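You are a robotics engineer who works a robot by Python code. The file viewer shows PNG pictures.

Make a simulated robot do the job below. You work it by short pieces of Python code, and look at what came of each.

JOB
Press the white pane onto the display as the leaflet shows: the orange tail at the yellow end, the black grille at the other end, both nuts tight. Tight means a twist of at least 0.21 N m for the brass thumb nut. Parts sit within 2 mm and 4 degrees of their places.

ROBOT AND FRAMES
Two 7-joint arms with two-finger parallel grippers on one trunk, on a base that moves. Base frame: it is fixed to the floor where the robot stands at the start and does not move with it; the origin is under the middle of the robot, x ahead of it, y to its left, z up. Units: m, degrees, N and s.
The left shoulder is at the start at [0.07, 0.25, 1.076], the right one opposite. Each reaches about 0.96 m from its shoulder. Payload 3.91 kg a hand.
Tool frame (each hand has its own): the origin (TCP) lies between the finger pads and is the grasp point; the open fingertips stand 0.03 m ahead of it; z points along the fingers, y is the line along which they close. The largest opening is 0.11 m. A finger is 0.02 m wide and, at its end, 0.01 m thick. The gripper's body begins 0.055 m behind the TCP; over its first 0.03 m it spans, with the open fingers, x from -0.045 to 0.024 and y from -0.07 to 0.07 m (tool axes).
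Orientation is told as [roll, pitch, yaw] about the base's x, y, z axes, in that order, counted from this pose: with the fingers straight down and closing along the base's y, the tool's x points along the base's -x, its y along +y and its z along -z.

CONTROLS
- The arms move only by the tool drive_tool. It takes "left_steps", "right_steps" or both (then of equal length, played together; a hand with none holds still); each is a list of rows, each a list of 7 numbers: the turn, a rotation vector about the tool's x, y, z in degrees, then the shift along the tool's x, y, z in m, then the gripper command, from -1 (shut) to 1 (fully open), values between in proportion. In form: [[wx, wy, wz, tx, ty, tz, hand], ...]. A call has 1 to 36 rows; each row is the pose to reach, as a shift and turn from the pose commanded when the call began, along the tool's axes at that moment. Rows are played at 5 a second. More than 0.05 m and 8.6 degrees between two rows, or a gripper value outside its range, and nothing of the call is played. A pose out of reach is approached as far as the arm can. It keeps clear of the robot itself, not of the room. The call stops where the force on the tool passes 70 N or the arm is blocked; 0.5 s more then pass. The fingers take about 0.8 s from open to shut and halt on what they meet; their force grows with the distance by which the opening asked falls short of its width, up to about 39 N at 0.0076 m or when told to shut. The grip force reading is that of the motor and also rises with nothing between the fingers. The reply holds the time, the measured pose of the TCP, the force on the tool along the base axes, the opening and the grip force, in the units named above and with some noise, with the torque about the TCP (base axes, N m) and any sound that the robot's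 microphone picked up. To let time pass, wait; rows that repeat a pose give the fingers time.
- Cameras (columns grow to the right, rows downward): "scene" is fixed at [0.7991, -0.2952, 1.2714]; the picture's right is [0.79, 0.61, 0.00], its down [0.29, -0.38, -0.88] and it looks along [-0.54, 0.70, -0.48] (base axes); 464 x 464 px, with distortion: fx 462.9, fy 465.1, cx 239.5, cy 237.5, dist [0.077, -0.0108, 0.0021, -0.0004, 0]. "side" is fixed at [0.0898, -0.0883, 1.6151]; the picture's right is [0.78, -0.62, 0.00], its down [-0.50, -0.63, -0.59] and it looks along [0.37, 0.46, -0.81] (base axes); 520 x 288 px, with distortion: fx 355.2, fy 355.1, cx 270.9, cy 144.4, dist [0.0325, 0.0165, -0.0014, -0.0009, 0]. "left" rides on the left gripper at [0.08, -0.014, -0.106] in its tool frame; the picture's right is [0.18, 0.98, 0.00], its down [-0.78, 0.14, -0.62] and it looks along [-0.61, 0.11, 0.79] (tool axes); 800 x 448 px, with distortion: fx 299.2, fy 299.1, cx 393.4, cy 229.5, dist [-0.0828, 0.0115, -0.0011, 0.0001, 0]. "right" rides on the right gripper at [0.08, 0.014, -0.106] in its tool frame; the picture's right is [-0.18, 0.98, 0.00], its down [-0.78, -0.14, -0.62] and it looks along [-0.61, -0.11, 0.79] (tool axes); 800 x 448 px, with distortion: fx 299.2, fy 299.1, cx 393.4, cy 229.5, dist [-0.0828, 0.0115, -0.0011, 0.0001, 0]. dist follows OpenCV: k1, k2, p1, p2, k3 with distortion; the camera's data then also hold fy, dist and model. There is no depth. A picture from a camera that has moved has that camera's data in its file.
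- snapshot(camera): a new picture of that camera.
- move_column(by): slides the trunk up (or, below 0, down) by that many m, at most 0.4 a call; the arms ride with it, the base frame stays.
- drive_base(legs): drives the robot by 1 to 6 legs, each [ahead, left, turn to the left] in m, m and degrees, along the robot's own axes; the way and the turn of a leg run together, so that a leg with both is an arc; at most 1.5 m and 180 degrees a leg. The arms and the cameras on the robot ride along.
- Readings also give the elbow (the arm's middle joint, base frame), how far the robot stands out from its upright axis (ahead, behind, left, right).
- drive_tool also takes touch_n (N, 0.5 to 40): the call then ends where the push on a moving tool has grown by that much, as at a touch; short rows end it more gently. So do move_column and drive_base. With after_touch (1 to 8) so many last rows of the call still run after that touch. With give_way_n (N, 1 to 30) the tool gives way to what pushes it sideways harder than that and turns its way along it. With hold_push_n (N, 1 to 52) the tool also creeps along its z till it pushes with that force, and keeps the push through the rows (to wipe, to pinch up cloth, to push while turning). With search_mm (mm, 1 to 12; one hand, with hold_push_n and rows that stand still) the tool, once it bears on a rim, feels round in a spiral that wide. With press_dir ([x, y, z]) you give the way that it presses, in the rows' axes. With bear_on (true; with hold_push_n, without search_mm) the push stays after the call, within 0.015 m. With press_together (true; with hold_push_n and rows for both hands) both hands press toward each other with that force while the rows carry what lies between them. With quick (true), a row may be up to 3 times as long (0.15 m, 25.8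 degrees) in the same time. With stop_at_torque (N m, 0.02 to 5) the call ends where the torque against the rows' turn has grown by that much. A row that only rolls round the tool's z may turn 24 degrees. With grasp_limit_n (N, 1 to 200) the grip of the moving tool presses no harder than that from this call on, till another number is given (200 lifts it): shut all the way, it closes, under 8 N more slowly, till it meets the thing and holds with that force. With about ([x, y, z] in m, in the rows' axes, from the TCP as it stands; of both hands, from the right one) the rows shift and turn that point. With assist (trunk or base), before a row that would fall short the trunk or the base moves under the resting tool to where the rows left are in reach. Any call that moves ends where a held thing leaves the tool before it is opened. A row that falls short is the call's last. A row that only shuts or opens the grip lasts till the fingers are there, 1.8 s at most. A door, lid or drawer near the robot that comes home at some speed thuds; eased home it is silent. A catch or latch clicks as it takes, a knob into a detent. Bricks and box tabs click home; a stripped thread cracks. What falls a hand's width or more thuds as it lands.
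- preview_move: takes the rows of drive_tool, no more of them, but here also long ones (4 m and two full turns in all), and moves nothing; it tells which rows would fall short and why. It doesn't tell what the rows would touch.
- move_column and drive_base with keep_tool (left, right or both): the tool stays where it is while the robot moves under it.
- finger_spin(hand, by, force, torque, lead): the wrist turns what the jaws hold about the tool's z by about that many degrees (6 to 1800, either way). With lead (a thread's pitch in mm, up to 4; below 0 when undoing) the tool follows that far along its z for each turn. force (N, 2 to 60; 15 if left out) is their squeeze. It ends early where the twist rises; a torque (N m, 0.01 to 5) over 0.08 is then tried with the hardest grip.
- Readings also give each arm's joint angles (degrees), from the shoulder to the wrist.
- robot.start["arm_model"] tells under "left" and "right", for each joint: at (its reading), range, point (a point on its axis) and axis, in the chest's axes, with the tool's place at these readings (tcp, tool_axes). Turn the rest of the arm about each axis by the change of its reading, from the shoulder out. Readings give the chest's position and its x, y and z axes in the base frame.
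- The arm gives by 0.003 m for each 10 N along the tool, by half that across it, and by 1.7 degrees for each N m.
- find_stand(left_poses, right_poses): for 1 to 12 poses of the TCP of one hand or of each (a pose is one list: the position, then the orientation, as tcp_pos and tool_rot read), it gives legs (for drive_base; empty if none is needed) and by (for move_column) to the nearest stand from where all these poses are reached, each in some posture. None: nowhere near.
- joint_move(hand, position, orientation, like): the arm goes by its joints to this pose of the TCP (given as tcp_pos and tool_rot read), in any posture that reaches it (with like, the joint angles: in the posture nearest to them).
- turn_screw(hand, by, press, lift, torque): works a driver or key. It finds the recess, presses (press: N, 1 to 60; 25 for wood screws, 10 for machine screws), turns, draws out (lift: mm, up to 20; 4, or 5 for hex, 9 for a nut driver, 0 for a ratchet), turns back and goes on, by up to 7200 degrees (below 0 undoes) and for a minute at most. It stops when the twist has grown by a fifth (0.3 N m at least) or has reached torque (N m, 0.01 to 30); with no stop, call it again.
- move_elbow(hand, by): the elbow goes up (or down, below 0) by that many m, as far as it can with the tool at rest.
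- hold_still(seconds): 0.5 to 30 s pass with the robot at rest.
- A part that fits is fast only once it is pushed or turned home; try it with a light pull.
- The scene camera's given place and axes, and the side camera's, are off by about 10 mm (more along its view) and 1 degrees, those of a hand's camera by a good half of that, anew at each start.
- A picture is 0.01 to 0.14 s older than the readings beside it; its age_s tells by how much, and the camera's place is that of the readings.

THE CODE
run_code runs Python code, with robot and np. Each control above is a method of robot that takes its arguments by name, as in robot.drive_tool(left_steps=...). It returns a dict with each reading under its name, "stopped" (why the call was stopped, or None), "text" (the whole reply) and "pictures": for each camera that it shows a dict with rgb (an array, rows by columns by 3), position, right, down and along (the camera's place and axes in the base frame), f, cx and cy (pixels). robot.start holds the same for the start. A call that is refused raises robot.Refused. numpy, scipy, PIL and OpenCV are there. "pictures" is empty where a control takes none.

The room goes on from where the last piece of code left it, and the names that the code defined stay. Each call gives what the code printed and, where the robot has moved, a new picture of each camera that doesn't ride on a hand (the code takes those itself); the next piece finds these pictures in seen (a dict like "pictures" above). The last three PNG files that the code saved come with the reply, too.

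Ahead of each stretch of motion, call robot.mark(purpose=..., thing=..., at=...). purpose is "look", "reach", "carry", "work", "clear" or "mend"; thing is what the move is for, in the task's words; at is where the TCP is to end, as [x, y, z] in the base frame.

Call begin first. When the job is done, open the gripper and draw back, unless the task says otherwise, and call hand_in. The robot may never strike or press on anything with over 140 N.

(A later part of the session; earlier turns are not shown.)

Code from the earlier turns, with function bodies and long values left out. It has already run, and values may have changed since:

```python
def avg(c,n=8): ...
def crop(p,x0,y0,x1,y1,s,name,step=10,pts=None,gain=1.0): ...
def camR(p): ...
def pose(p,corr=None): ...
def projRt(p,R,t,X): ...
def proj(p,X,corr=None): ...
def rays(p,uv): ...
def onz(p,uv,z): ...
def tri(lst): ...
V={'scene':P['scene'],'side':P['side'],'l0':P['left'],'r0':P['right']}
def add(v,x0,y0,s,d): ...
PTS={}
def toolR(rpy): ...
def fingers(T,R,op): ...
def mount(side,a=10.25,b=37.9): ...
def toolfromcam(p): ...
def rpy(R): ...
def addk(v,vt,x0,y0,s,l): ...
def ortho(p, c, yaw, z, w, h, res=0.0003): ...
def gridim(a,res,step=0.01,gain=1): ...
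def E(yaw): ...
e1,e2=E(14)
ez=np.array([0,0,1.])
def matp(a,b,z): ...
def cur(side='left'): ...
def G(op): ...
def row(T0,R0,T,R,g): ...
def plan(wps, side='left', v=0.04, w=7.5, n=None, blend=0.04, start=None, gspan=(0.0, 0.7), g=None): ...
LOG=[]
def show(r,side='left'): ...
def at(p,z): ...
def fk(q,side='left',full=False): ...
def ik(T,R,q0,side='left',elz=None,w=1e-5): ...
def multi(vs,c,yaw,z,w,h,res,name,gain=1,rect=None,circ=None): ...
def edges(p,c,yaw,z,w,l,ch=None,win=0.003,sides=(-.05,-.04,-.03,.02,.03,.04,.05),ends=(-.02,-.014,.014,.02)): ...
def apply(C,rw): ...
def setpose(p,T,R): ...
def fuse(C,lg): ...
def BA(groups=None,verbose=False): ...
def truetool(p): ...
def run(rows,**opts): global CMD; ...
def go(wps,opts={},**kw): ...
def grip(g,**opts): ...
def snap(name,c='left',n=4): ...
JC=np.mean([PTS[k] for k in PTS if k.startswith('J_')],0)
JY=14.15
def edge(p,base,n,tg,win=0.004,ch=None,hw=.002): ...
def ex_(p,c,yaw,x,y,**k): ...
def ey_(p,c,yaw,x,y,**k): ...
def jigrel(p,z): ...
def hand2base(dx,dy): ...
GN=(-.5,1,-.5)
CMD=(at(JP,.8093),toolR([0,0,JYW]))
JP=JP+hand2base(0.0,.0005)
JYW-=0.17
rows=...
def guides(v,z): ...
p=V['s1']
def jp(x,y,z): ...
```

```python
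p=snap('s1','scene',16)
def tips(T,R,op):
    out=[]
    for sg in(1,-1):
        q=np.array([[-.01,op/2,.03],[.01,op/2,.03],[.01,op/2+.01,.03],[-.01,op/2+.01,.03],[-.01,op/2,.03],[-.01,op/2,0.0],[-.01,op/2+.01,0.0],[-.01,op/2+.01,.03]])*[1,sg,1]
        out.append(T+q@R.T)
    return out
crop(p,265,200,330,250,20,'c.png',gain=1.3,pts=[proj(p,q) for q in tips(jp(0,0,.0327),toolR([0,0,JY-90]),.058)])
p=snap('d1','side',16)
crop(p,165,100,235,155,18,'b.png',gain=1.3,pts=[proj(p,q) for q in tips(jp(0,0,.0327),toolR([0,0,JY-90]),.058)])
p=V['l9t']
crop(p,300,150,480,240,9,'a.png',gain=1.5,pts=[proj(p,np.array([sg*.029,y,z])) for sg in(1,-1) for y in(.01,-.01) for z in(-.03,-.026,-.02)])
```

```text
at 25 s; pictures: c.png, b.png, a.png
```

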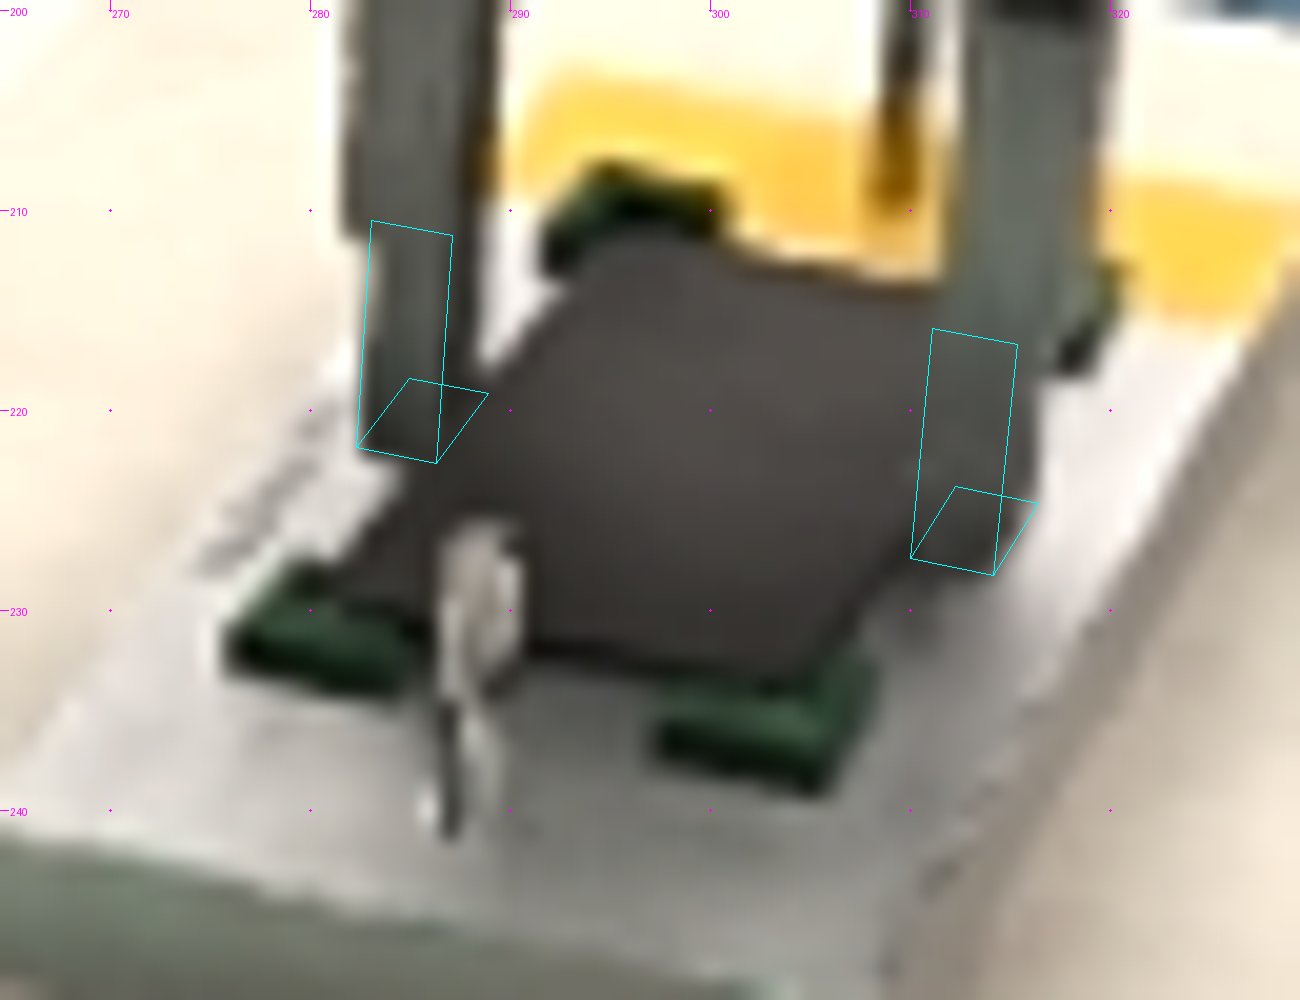

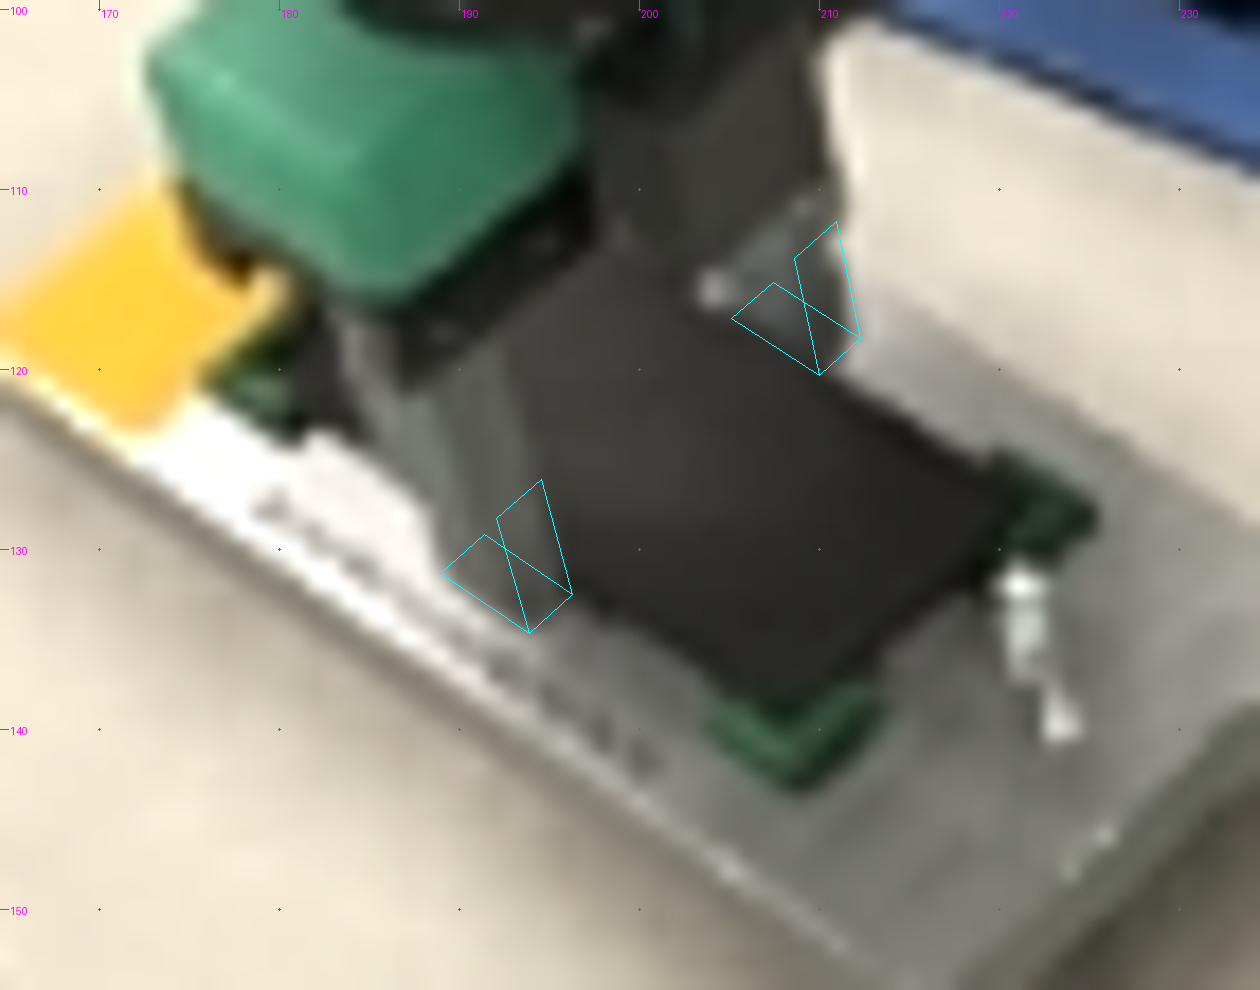

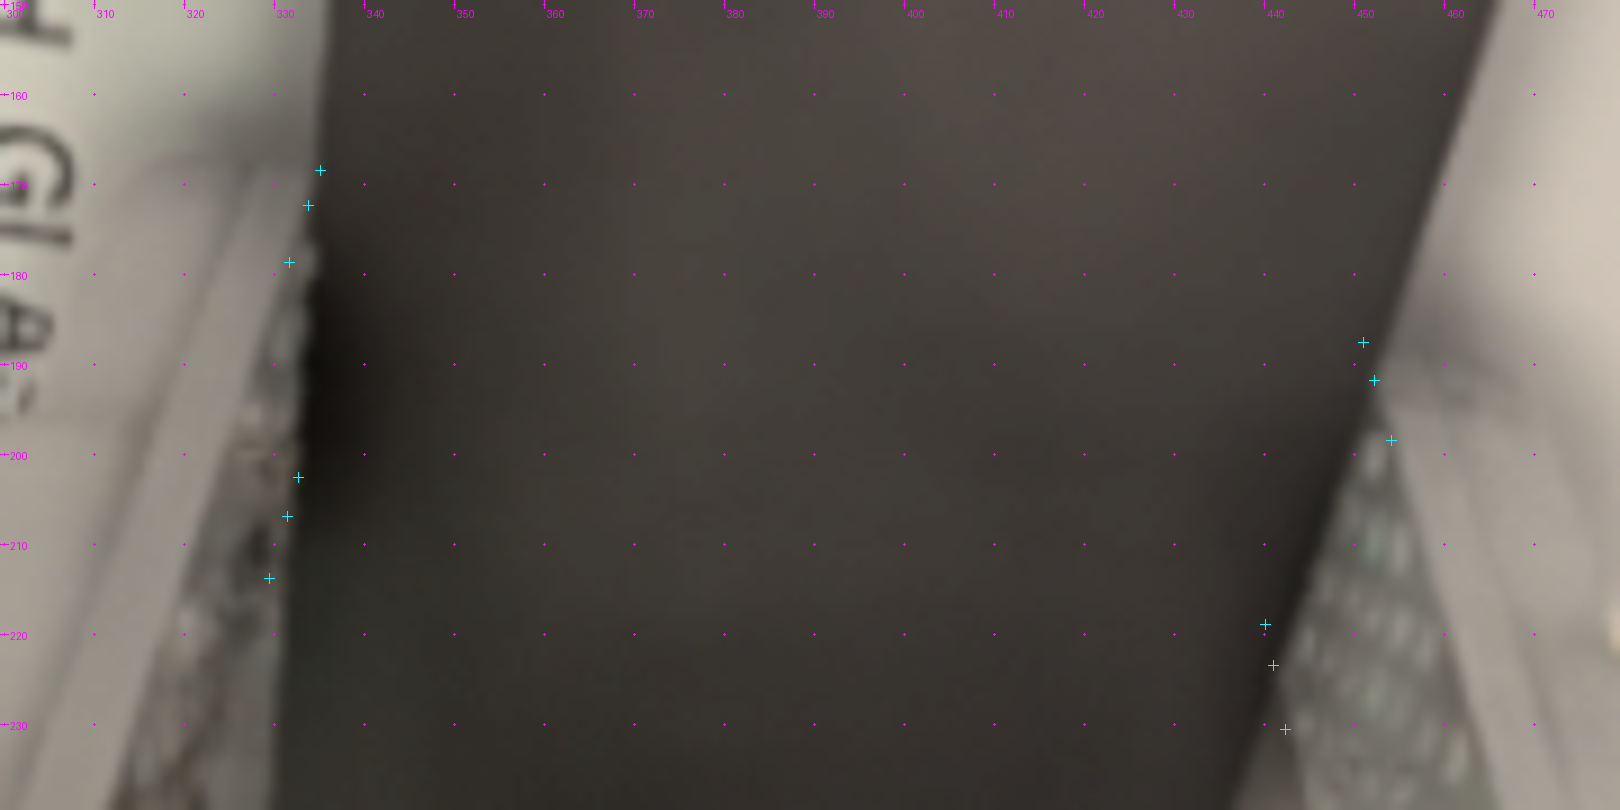

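```python
robot.mark(purpose='work',thing='black pad',at=[*JP[:2],0.807])
rows=[[0,0,a,0,0,0,-1] for a in(0.08,0.16,0.24,0.32,0.4,0.45,0.3,0.2)]
r=run(rows,hold_push_n=6,grasp_limit_n=8,about=[0.055,0,0.028])
print(r['text'][-500:])
p=snap('l10')
edges(V['l10t'],[0,0],0,-.026,.058,.122,sides=(-.036,.02,.03,.04),ends=(-.01,.01))
jigrel(V['l10t'],JC[2]-CMD[0][2]); guides('l10t',JC[2]+.0075-CMD[0][2])
crop(p,220,0,570,320,4,'a.png',step=20,gain=1.3)
p=snap('s1','scene',6); crop(p,255,180,340,260,10,'c.png')
```

```text
stopped None | t 26.9 | cam-tcp [0.3327 0.5596 0.8096] [ -0.02  -0.01 -76.3 ] | read [0.3323, 0.5604, 0.8098] [0.1, 0.1, -76.2]
   F [1.6, 2.5, 6.0] M [0.04, -0.15, 0.03] open 0.0572 grip 9.1 q [61.1, 106.1, -80.5, 121.6, 86.8, -70.3, -59.5]
    {"left joints allow a turn about the tool's z of": [110.0, -230.0]}
   cmd [0.3325 0.56   0.8097] [  0.04   0.04 -76.25] 8 rows
_wrist_torque: [-0.03, 0.03, 0.06]
right_opening: 0.1099
right_grip_force: 0.0
right_joint angles: [114.8, 45.2, -77.4, 123.1, 122.0, -104.4, 84.0]
right_elbow: [0.3376, -0.5213, 1.2072]
left joints allow a turn about the tool's z of: [110.0, -230.0]
trunk travel left (down, up): [-0.515, 0.425]
robot x, y, heading: [0.0021, -0.0023, -0.0]
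stands out: [0.438, 0.29, 0.707, 0.595]
chest position: [0.0027, 0.0005, 1.0795]
chest axes: [[1.0, 0.0, -0.0022], [0.0, 1.0, -0.0007], [0.0022, 0.0007, 1.0]]
 -x side [0.05, 0.2, 0.25, 0.3]
 +x side [1.15, -0.15, -0.35, -0.55]
 -y end  [-2.65, -2.65]
 +y end  [0.7, 0.8]
 left  [-50.45] [-52.0, -50.85, -50.7]
 right [50.1, 50.15] [51.1, 52.25, 52.3, 53.5, 52.0]
 yellow [68.5, 68.85, 69.0, 69.35]
l10t near outer x -35.55 35.5 inner x -29.4 29.3 outer y [67.85, 68.2] inner y [61.15, 61.45]
   ridge y near [63.8, 64.15] far [-65.2, -64.4] ridge x near -31.95 32.85 far -31.4 33.05
at 27 s; pictures: scene, side, a.png, c.png
```

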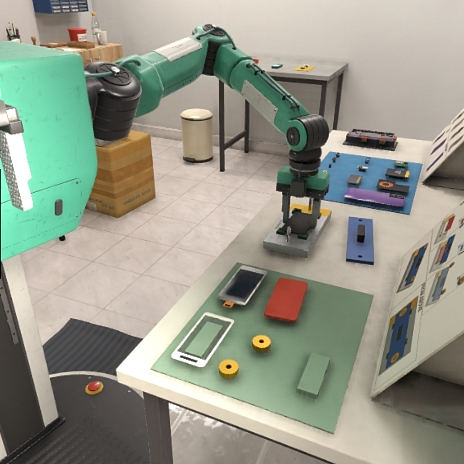

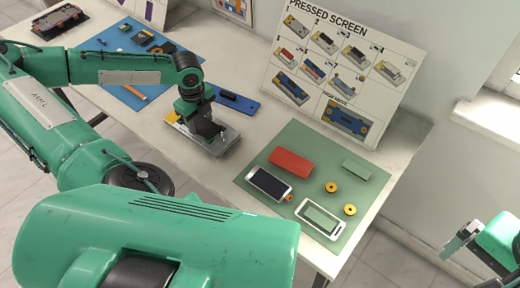

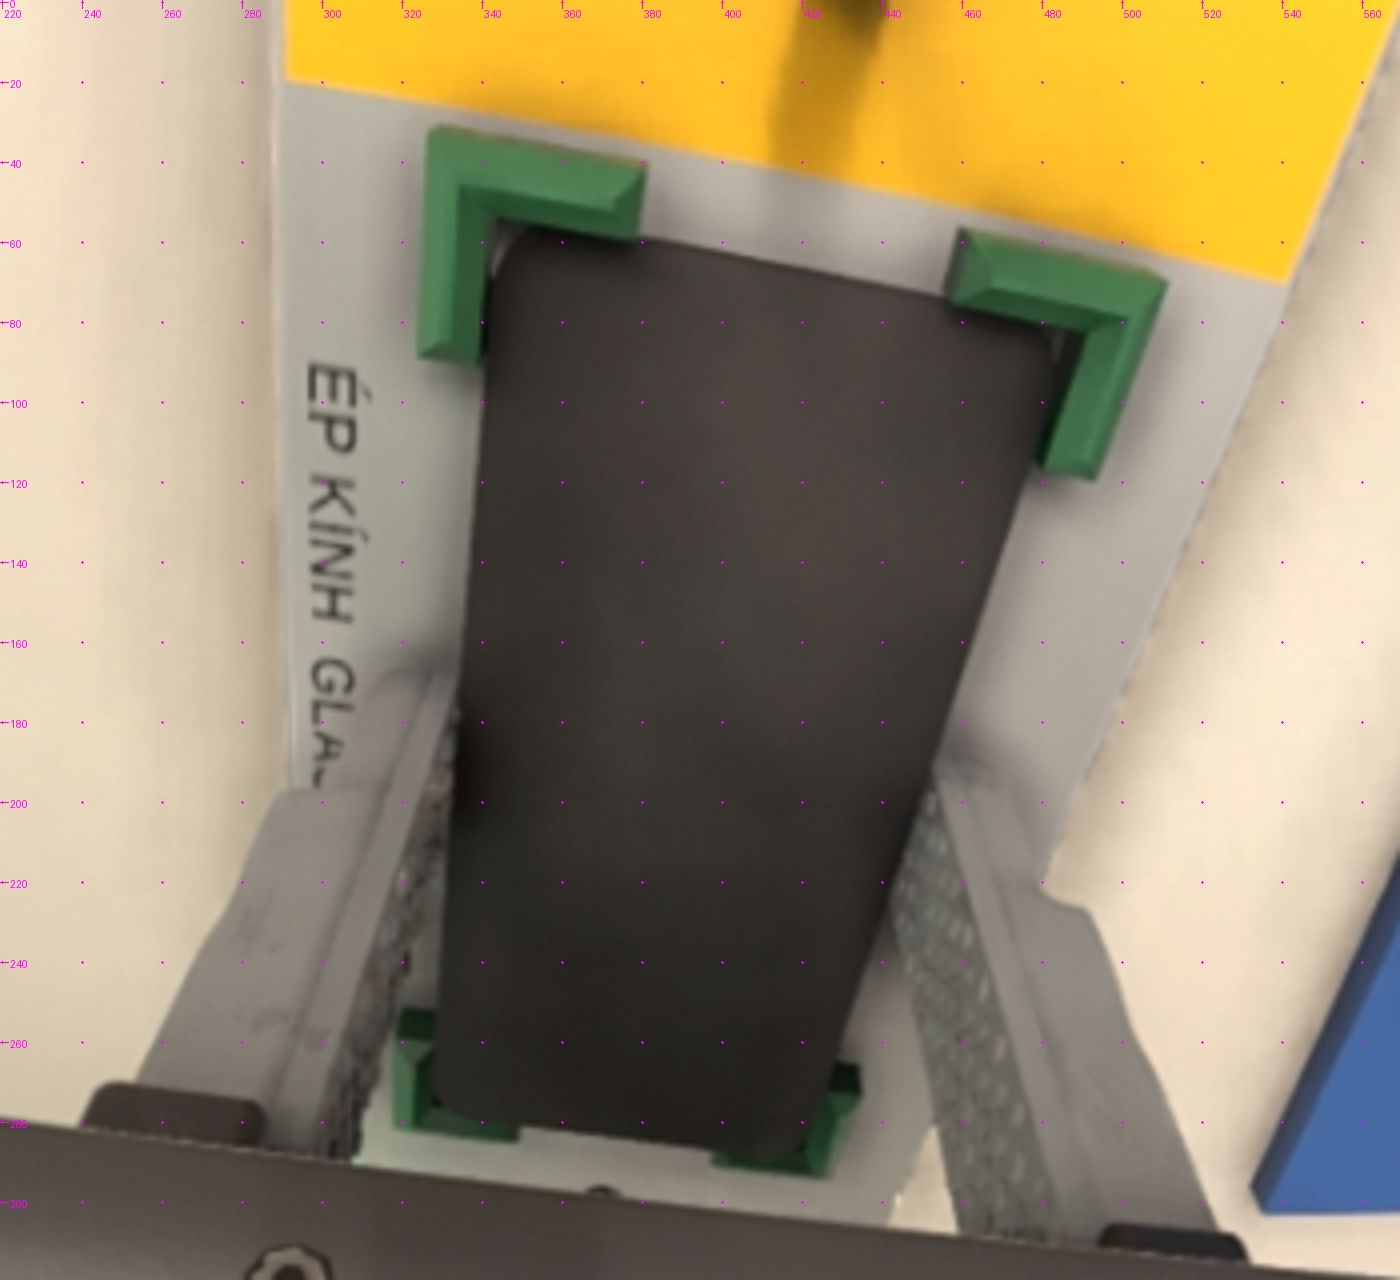

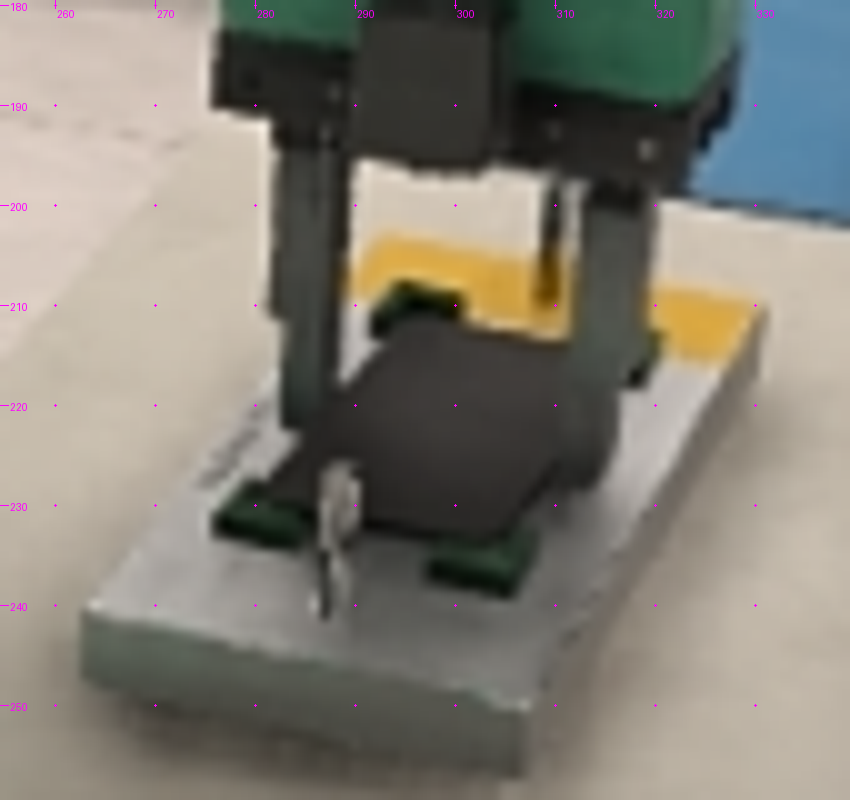

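```python
robot.mark(purpose='clear',thing='black pad',at=[*JP[:2],0.81])
r=grip(G(0.07))
p=snap('l11')
edges(V['l11t'],[0,0],0,JC[2]+.003-CMD[0][2],.058,.122,sides=(-.036,.02,.03,.04),ends=(-.01,.01))
jigrel(V['l11t'],JC[2]-CMD[0][2]); guides('l11t',JC[2]+.0075-CMD[0][2])
crop(p,220,0,570,320,4,'a.png',step=20,gain=1.3)
p=snap('s1','scene',6); crop(p,255,180,340,260,10,'c.png')
```

```text
stopped None | t 27.9 | cam-tcp [0.3326 0.5599 0.8097] [ -0.1   -0.09 -76.31] | read [0.3321, 0.5607, 0.8099] [0.0, 0.1, -76.2]
   F [0.0, -0.5, 0.8] M [0.0, -0.02, 0.01] open 0.0705 grip 0.0 q [61.1, 106.1, -80.4, 121.5, 86.9, -70.3, -59.6]
    {'left_mean force': [0.05, -0.22, 0.67], 'right_mean force': [-0.31, -0.04, -0.15], "left joints allow a turn about the tool's z of": [110.0, -230.0]}
   cmd [0.3325 0.56   0.8097] [  0.04   0.04 -76.25] 1 rows
 -x side [0.4, 0.1, 0.05, 0.05]
 +x side [0.7, 0.4, 0.35, 0.3]
 -y end  [-1.15, -1.0]
 +y end  [-0.15, 0.0]
 left  [-50.4] [-51.85, -49.75, -51.3]
 right [50.25, 50.3] [51.3, 51.6, 52.8, 52.5, 52.5]
 yellow [68.15, 68.5, 68.65, 69.0]
l11t near outer x -35.5 35.6 inner x -29.35 29.35 outer y [67.5, 67.8] inner y [61.0, 61.15]
   ridge y near [63.7, 63.85] far [-65.45, -64.85] ridge x near -31.9 32.95 far -31.45 33.15
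at 28 s; pictures: scene, side, a.png, c.png
```

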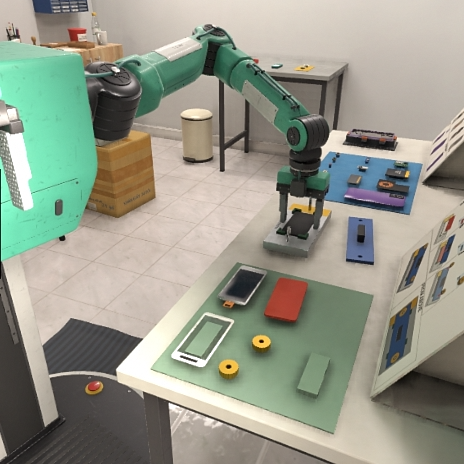

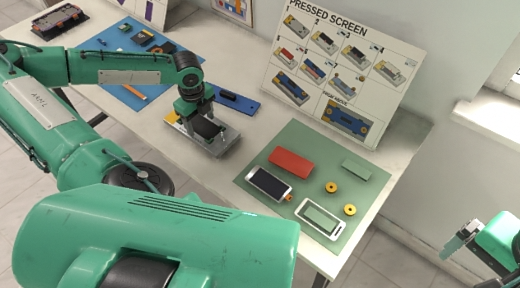

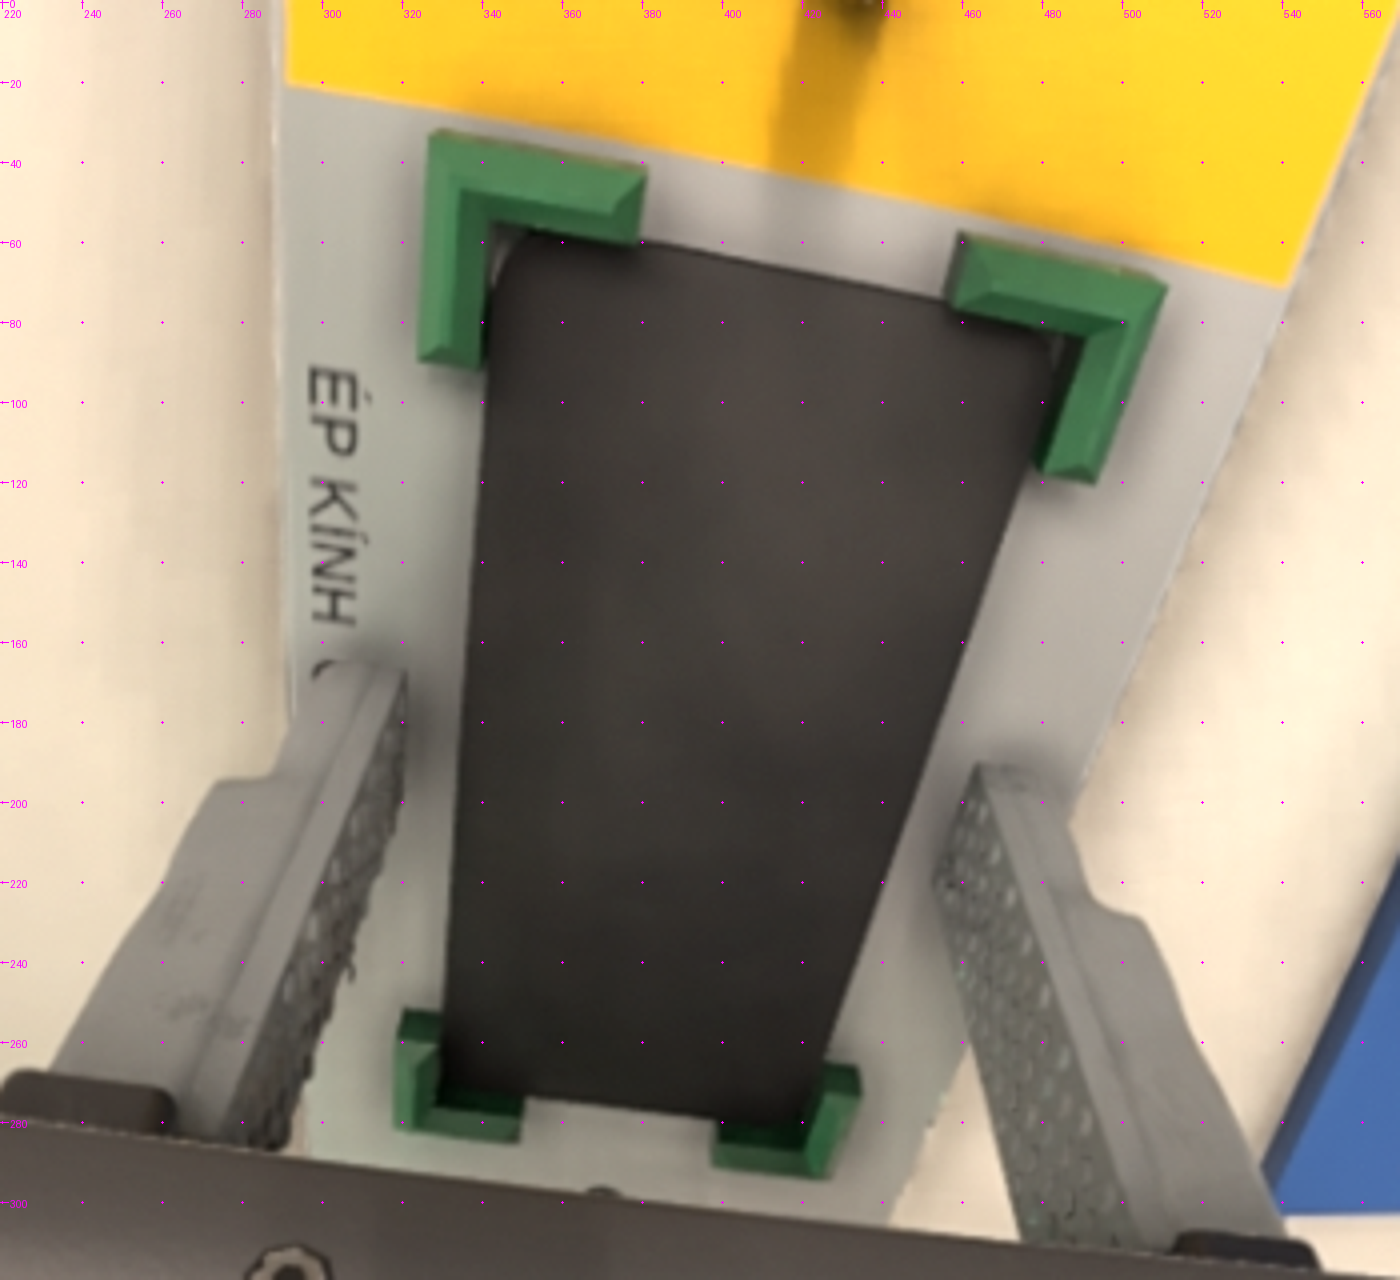

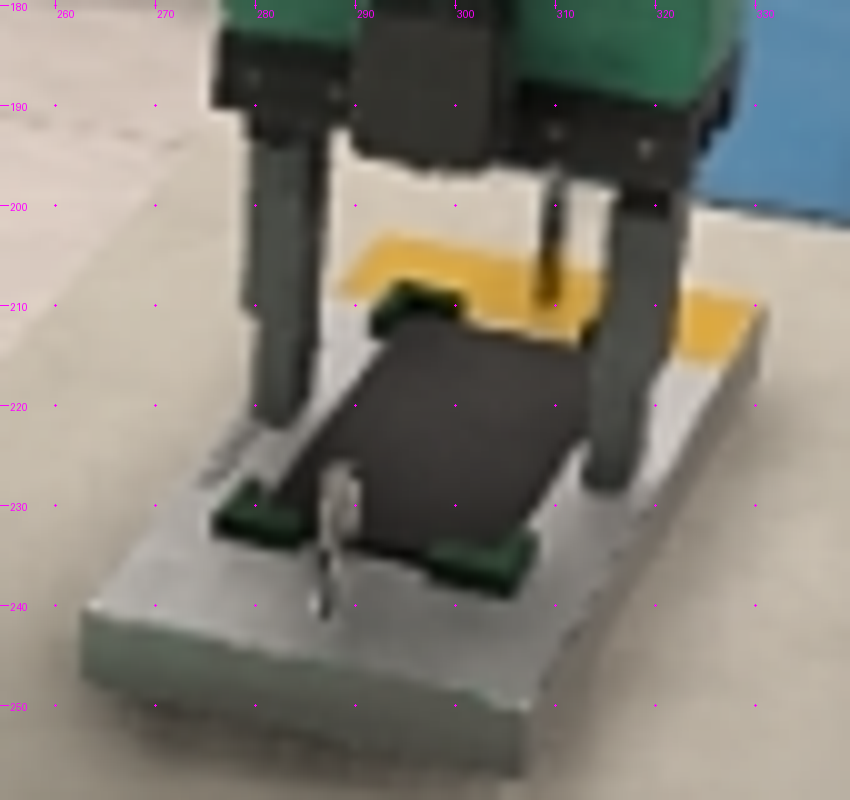

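```python
Dc=np.mean([PTS[k] for k in PTS if k.startswith('D_')],0); DSP=Dc+0.0035*e2
print(DSP); edges(V['l1'],DSP,14,.7728,.058,.122,sides=(-.05,-.03,-.01,.01)); edges(V['l0'],DSP,14,.7728,.058,.122,sides=(-.05,-.03,.01,.04),ends=(.012,.02))
robot.mark(purpose='reach',thing='display',at=[*DSP[:2],0.80])
r=go([(at(CMD[0],.868),rpy(CMD[1])[2]),(at(DSP,.868),-76),(at(DSP,.822),-76)],v=0.04,blend=0.03,g=G(0.075))
p=snap('l12')
edges(p,DSP,14,.7728,.058,.122,sides=(-.05,-.03,.01,.03,.05))
crop(p,150,0,750,330,2,'a.png',step=20,pts=[proj(p,X) for k,X in PTS.items() if k[0] in 'DWMnR'])
crop(p,310,30,490,280,6,'b.png',pts=[proj(p,X) for k,X in PTS.items() if k[0] in 'DWMnR'])
multi(['l12'],DSP,14,.7728,0.09,0.16,0.00014,'c.png',rect=(.058,.122))
```

```text
[0.3719 0.2867 0.7729]
 -x side [2.4, 2.45, 2.35, 2.4]
 +x side [-0.35, 0.25, -0.4, -1.1]
 -y end  [-0.4, -0.9, 0.4, -0.15]
 +y end  [0.3, 0.45, 0.5, 0.3]
 -x side [1.75, 2.65, -3.0, -3.0]
 +x side [-2.5, 0.0, -1.5, 0.15]
 -y end  [-0.2, -0.15]
 +y end  [0.45, 0.65]
stopped None | t 31.3 | cam-tcp [0.3724 0.2871 0.8199] [ -0.11   0.08 -75.74] | read [0.3712, 0.2861, 0.8196] [-0.2, 0.2, -75.7]
   F [0.0, 0.3, 0.4] M [0.02, 0.02, -0.01] open 0.0732 grip 0.2 q [61.6, 70.1, -72.8, 138.8, 76.5, -90.8, -8.5]
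    {"left joints allow a turn about the tool's z of": [160.0, -180.0]}
   cmd [0.3719 0.2867 0.822 ] [  0.   0. -76.] 12 rows
 -x side [1.65, 1.7, 1.5, 1.45, -1.7]
 +x side [-1.3, -1.2, -1.4, -1.55, -1.6]
 -y end  [-0.7, -0.65, -0.35, -0.3]
 +y end  [-0.4, -0.35, -0.35, -0.35]
at 31 s; pictures: scene, side, a.png, b.png, c.png
```

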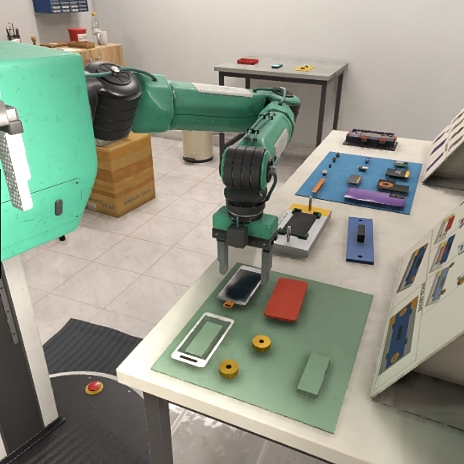

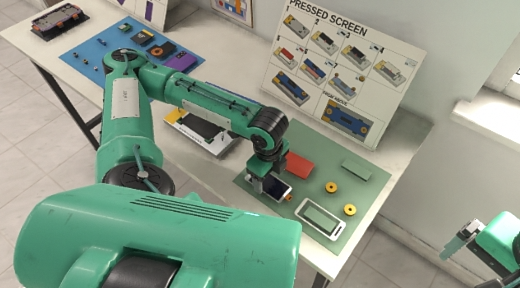

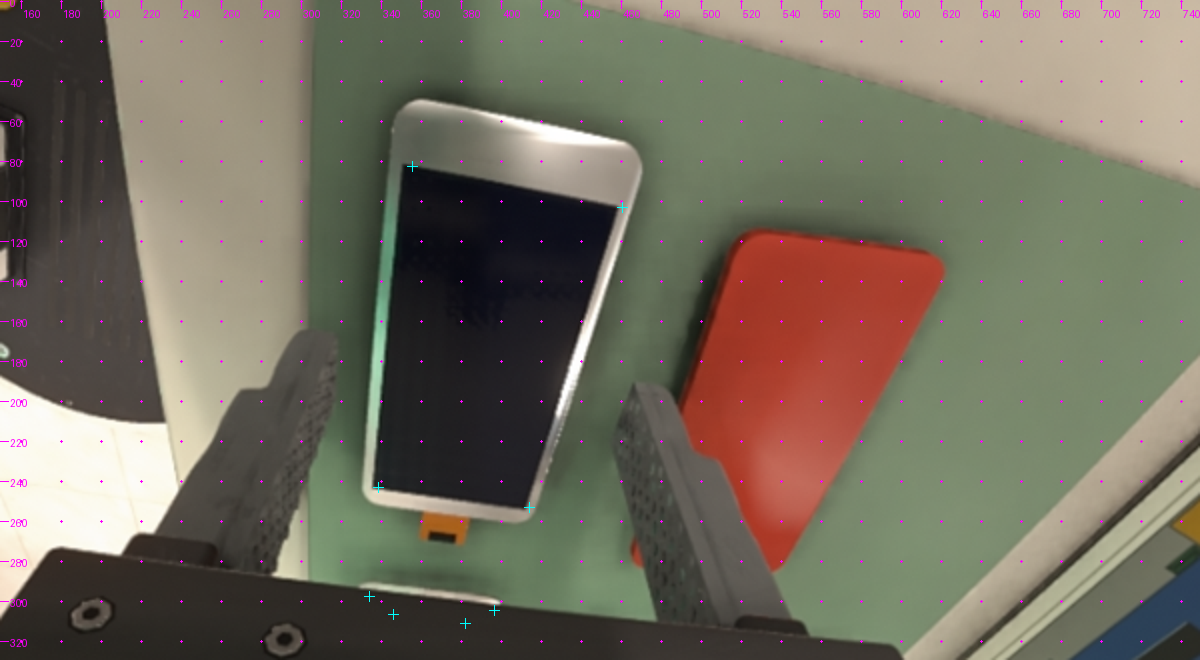

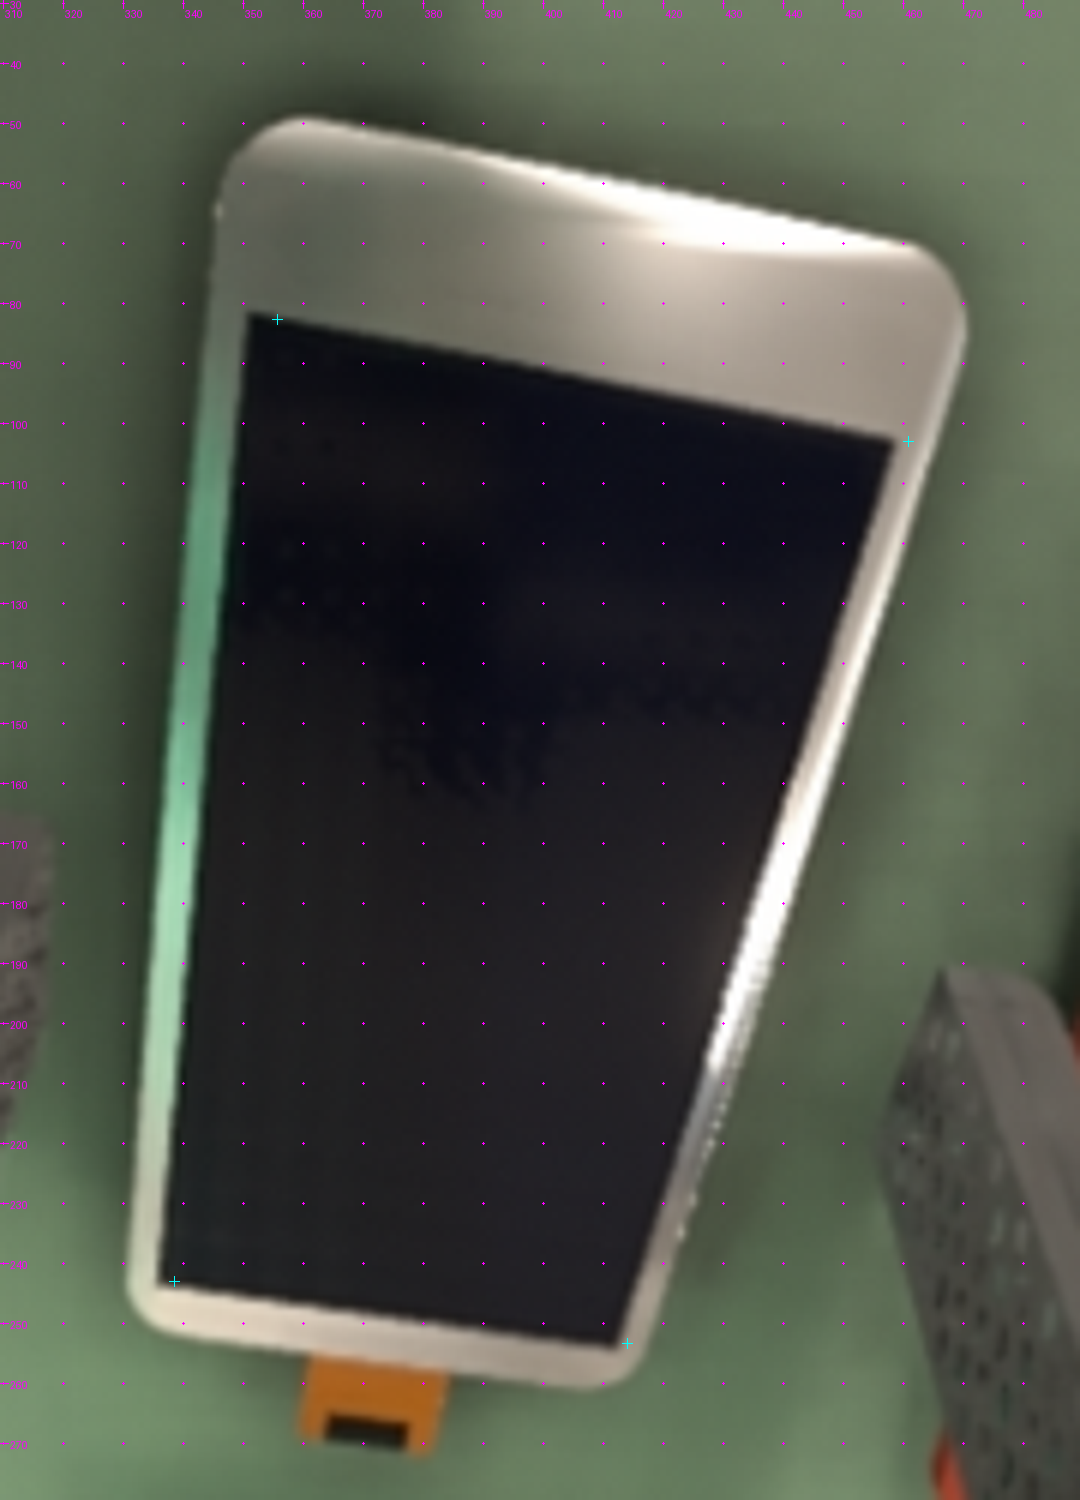

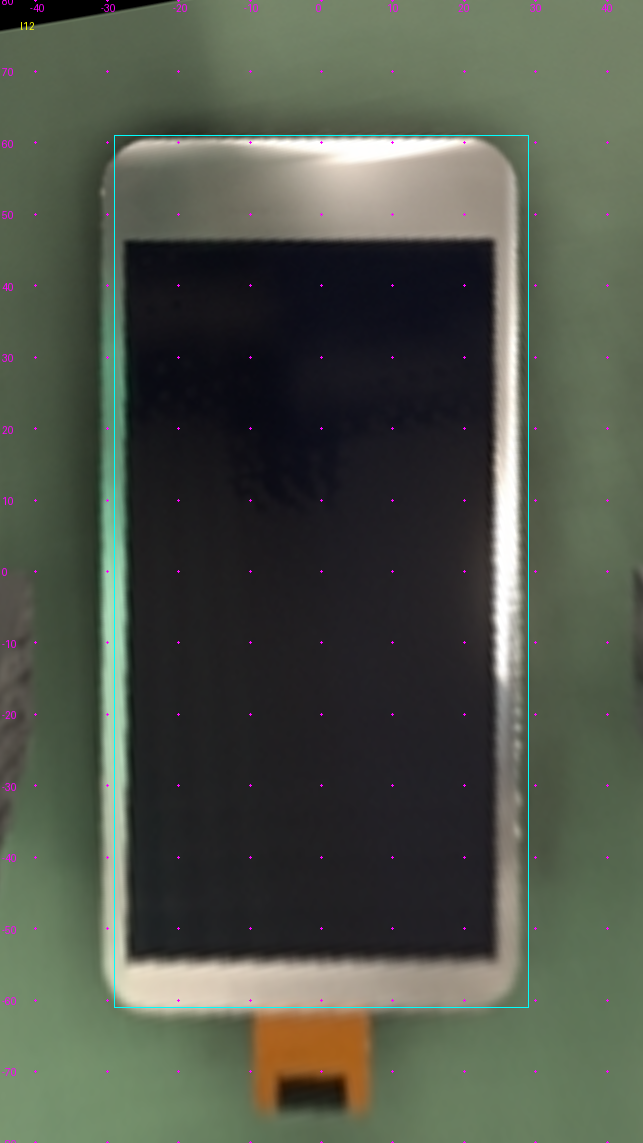

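```python
p=V['l12t']; c=[0,0,-.0475]
xs=[(ex_(p,c,0,-.0275,y,win=.002),ex_(p,c,0,.0245,y,win=.002)) for y in(.04,0.01,-.045)]
ys=[(ey_(p,c,0,x,-.061,win=.002),ey_(p,c,0,x,.061,win=.002)) for x in(-.018,.016)]
print(xs,ys,[(ey_(p,c,0,x,-.054,win=.002),ey_(p,c,0,x,.0465,win=.002)) for x in(-.018,.016)])
dx=np.mean(xs)/1000; dy=np.mean(ys)/1000; dyaw=np.degrees((np.mean(xs[2])-np.mean(xs[0]))/85); print(dx,dy,dyaw)
CMD=(at(CMD[0],.8203),CMD[1])
tg=CMD[0]+hand2base(dx,dy)
r=go([(at(tg,.812),-76+dyaw),(at(tg,.7997),-76+dyaw)],v=0.015,blend=0.005)
p=snap('l13'); p=V['l13t']; c=[0,0,-.027]
print([(ex_(p,c,0,-.026,y,win=.002),ex_(p,c,0,.026,y,win=.002)) for y in(.04,0.01,-.045)],[(ey_(p,c,0,x,-.061,win=.002),ey_(p,c,0,x,.061,win=.002)) for x in(-.018,.016)],[(ey_(p,c,0,x,-.054,win=.002),ey_(p,c,0,x,.0465,win=.002)) for x in(-.018,.016)])
```

```text
[(-27.2, 24.65), (-27.25, 24.55), (-27.25, 24.5)] [(-61.65, 60.7), (-61.55, 60.5)] [(-54.55, 46.4), (-54.65, 46.35)]
-0.0013333333333333333 -0.0004999999999999983 -0.06740679942715543
stopped None | t 32.4 | cam-tcp [0.3699 0.2863 0.8009] [ -0.17   0.17 -75.71] | read [0.371, 0.2871, 0.7995] [-0.3, 0.2, -75.8]
   F [-0.1, 0.4, 0.1] M [0.01, 0.0, 0.01] open 0.0732 grip 0.1 q [59.2, 69.8, -74.3, 138.2, 73.2, -88.9, -8.7]
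    {"left joints allow a turn about the tool's z of": [160.0, -180.0]}
   cmd [0.3707 0.2858 0.7997] [  0.     0.   -76.07] 4 rows
[(-25.35, 26.45), (-25.5, 26.45), (-25.4, 26.5)] [(-61.55, 60.75), (-61.6, 60.6)] [(-54.55, 46.5), (-54.55, 46.5)]
at 32 s; pictures: scene, side
```

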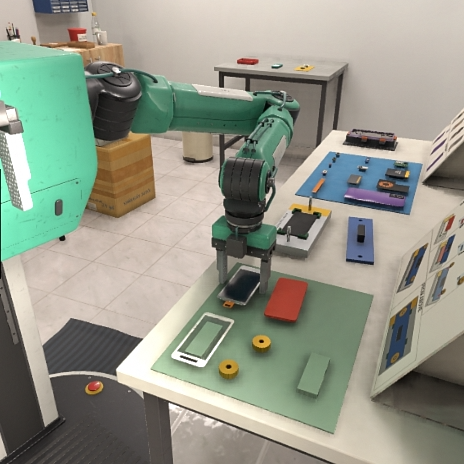

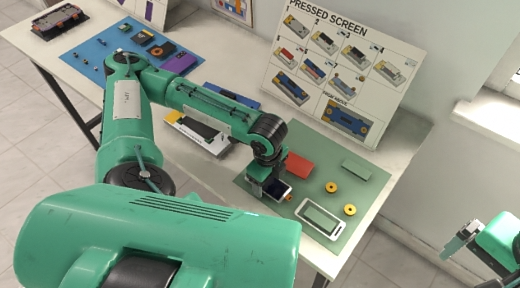

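```python
r=grip(-1,grasp_limit_n=12)
def dispmeas(v,z):
    p=V[v]; c=[0,0,z]
    xs=[(ex_(p,c,0,-.026,y,win=.002),ex_(p,c,0,.026,y,win=.002)) for y in(.04,0.015,-.045)]
    ys=[(ey_(p,c,0,x,-.054,win=.0025),ey_(p,c,0,x,.047,win=.002)) for x in(-.018,.016)]
    print(xs,ys,'centre',np.mean(xs).round(2),(np.mean(ys)+3.55).round(2),'yaw',np.degrees((np.mean(xs[2])-np.mean(xs[0]))/85).round(2))
p=snap('l14'); dispmeas('l14t',-.027)
crop(p,240,20,560,320,3,'a.png',step=20)
```

```text
stopped None | t 34.0 | cam-tcp [0.3709 0.2863 0.8002] [ -0.09  -0.19 -75.71] | read [0.3719, 0.2863, 0.8001] [-0.1, -0.1, -75.7]
   F [-0.2, -0.7, 0.5] M [0.0, -0.03, -0.01] open 0.0576 grip 10.9 q [59.1, 69.9, -74.2, 138.2, 73.2, -88.6, -8.8]
    {'left_mean force': [0.12, 0.09, 0.29], 'right_mean force': [0.15, -0.15, -0.04], "left joints allow a turn about the tool's z of": [160.0, -180.0]}
   cmd [0.3707 0.2858 0.7997] [  0.     0.   -76.07] 1 rows
[(-25.75, 26.2), (-25.7, 26.15), (-25.85, 26.1)] [(-54.1, 46.65), (-54.45, 46.6)] centre 0.19 -0.28 yaw -0.07
at 34 s; pictures: scene, side, a.png
```

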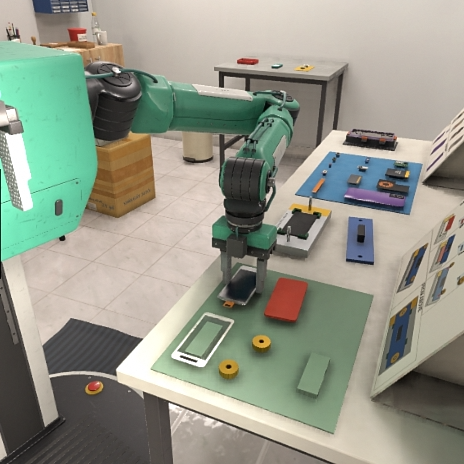

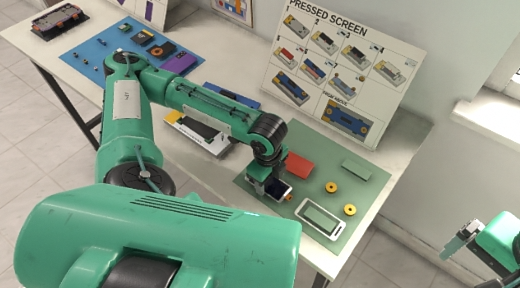

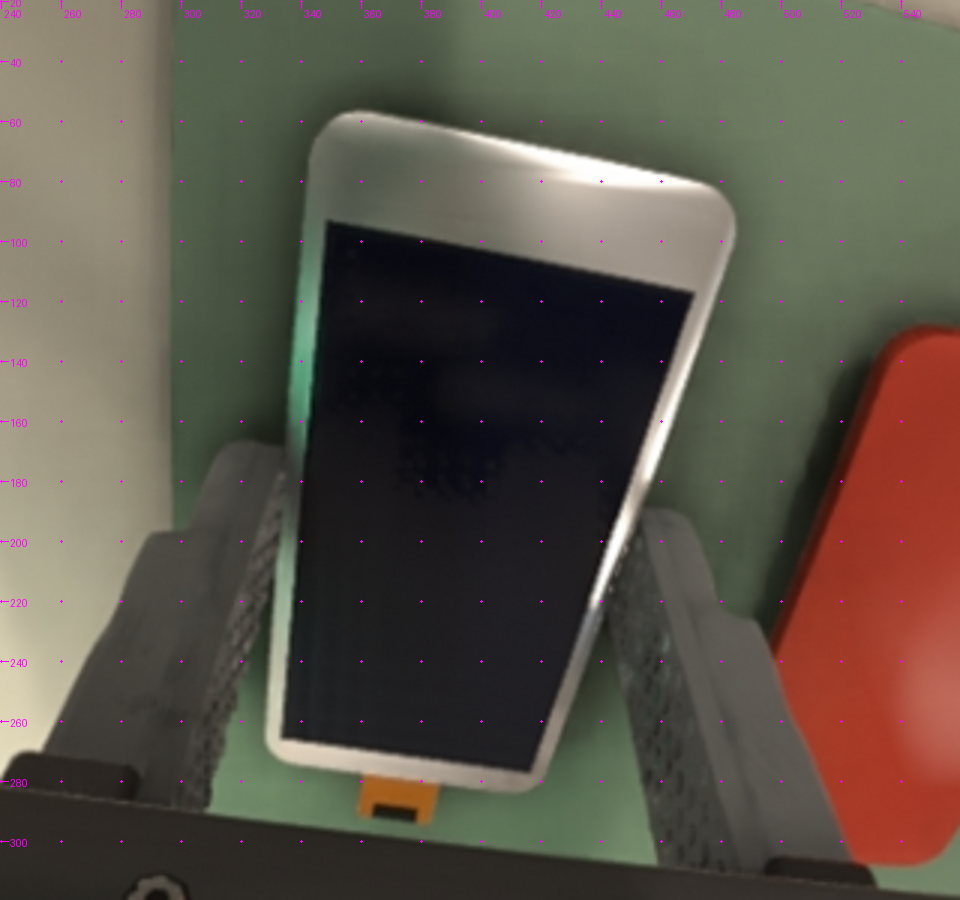

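```python
JR=np.array([0.3328,0.5595,JC[2]])
robot.mark(purpose='carry',thing='display',at=[*JR[:2],0.81])
rows=plan([(at(CMD[0],.868),-76),(at(JR,.872),104.1),(at(JR,.8215),104.1)],start=CMD,v=0.035,w=8.2,blend=0.03)
print(len(rows),robot.preview_move(left_steps=rows)['text'])
r=run(rows)
p=snap('l15'); dispmeas('l15t',-.027)
zt=fuse(CMD,LOG[-1])[0][2]
crop(p,220,0,570,320,4,'a.png',step=20,gain=1.2)
multi(['l15t'],[0,0],0,JC[2]+.0075-zt,0.12,0.2,0.00016,'b.png',rect=(.071,.1355))
```

```text
28 left hand would fall short: row 26, 27, 28 (row 26: joint 7 at its end (1 is at the shoulder); short by 0.005 m and 67.0 degrees; another posture of the arm reaches the last pose; with assist the robot looks for a place from which the rows are in reach)
stopped None | t 40.2 | cam-tcp [0.3324 0.5602 0.8213] [ -0.06   0.06 104.03] | read [0.3321, 0.56, 0.8217] [-0.1, 0.1, 104.0]
   F [-0.7, -0.3, 0.6] M [0.01, 0.0, 0.01] open 0.0576 grip 10.8 q [59.5, 106.9, -77.9, 122.0, 88.1, -70.6, 120.4]
    {"left joints allow a turn about the tool's z of": [290.0, -50.0]}
   cmd [0.3328 0.5595 0.8215] [  0.    0.  104.1] 28 rows
[(-25.75, 26.2), (-24.8, 26.25), (-25.9, 26.1)] [(-54.3, 46.65), (-54.45, 46.6)] centre 0.35 -0.33 yaw -0.08
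at 40 s; pictures: scene, side, a.png, b.png
```

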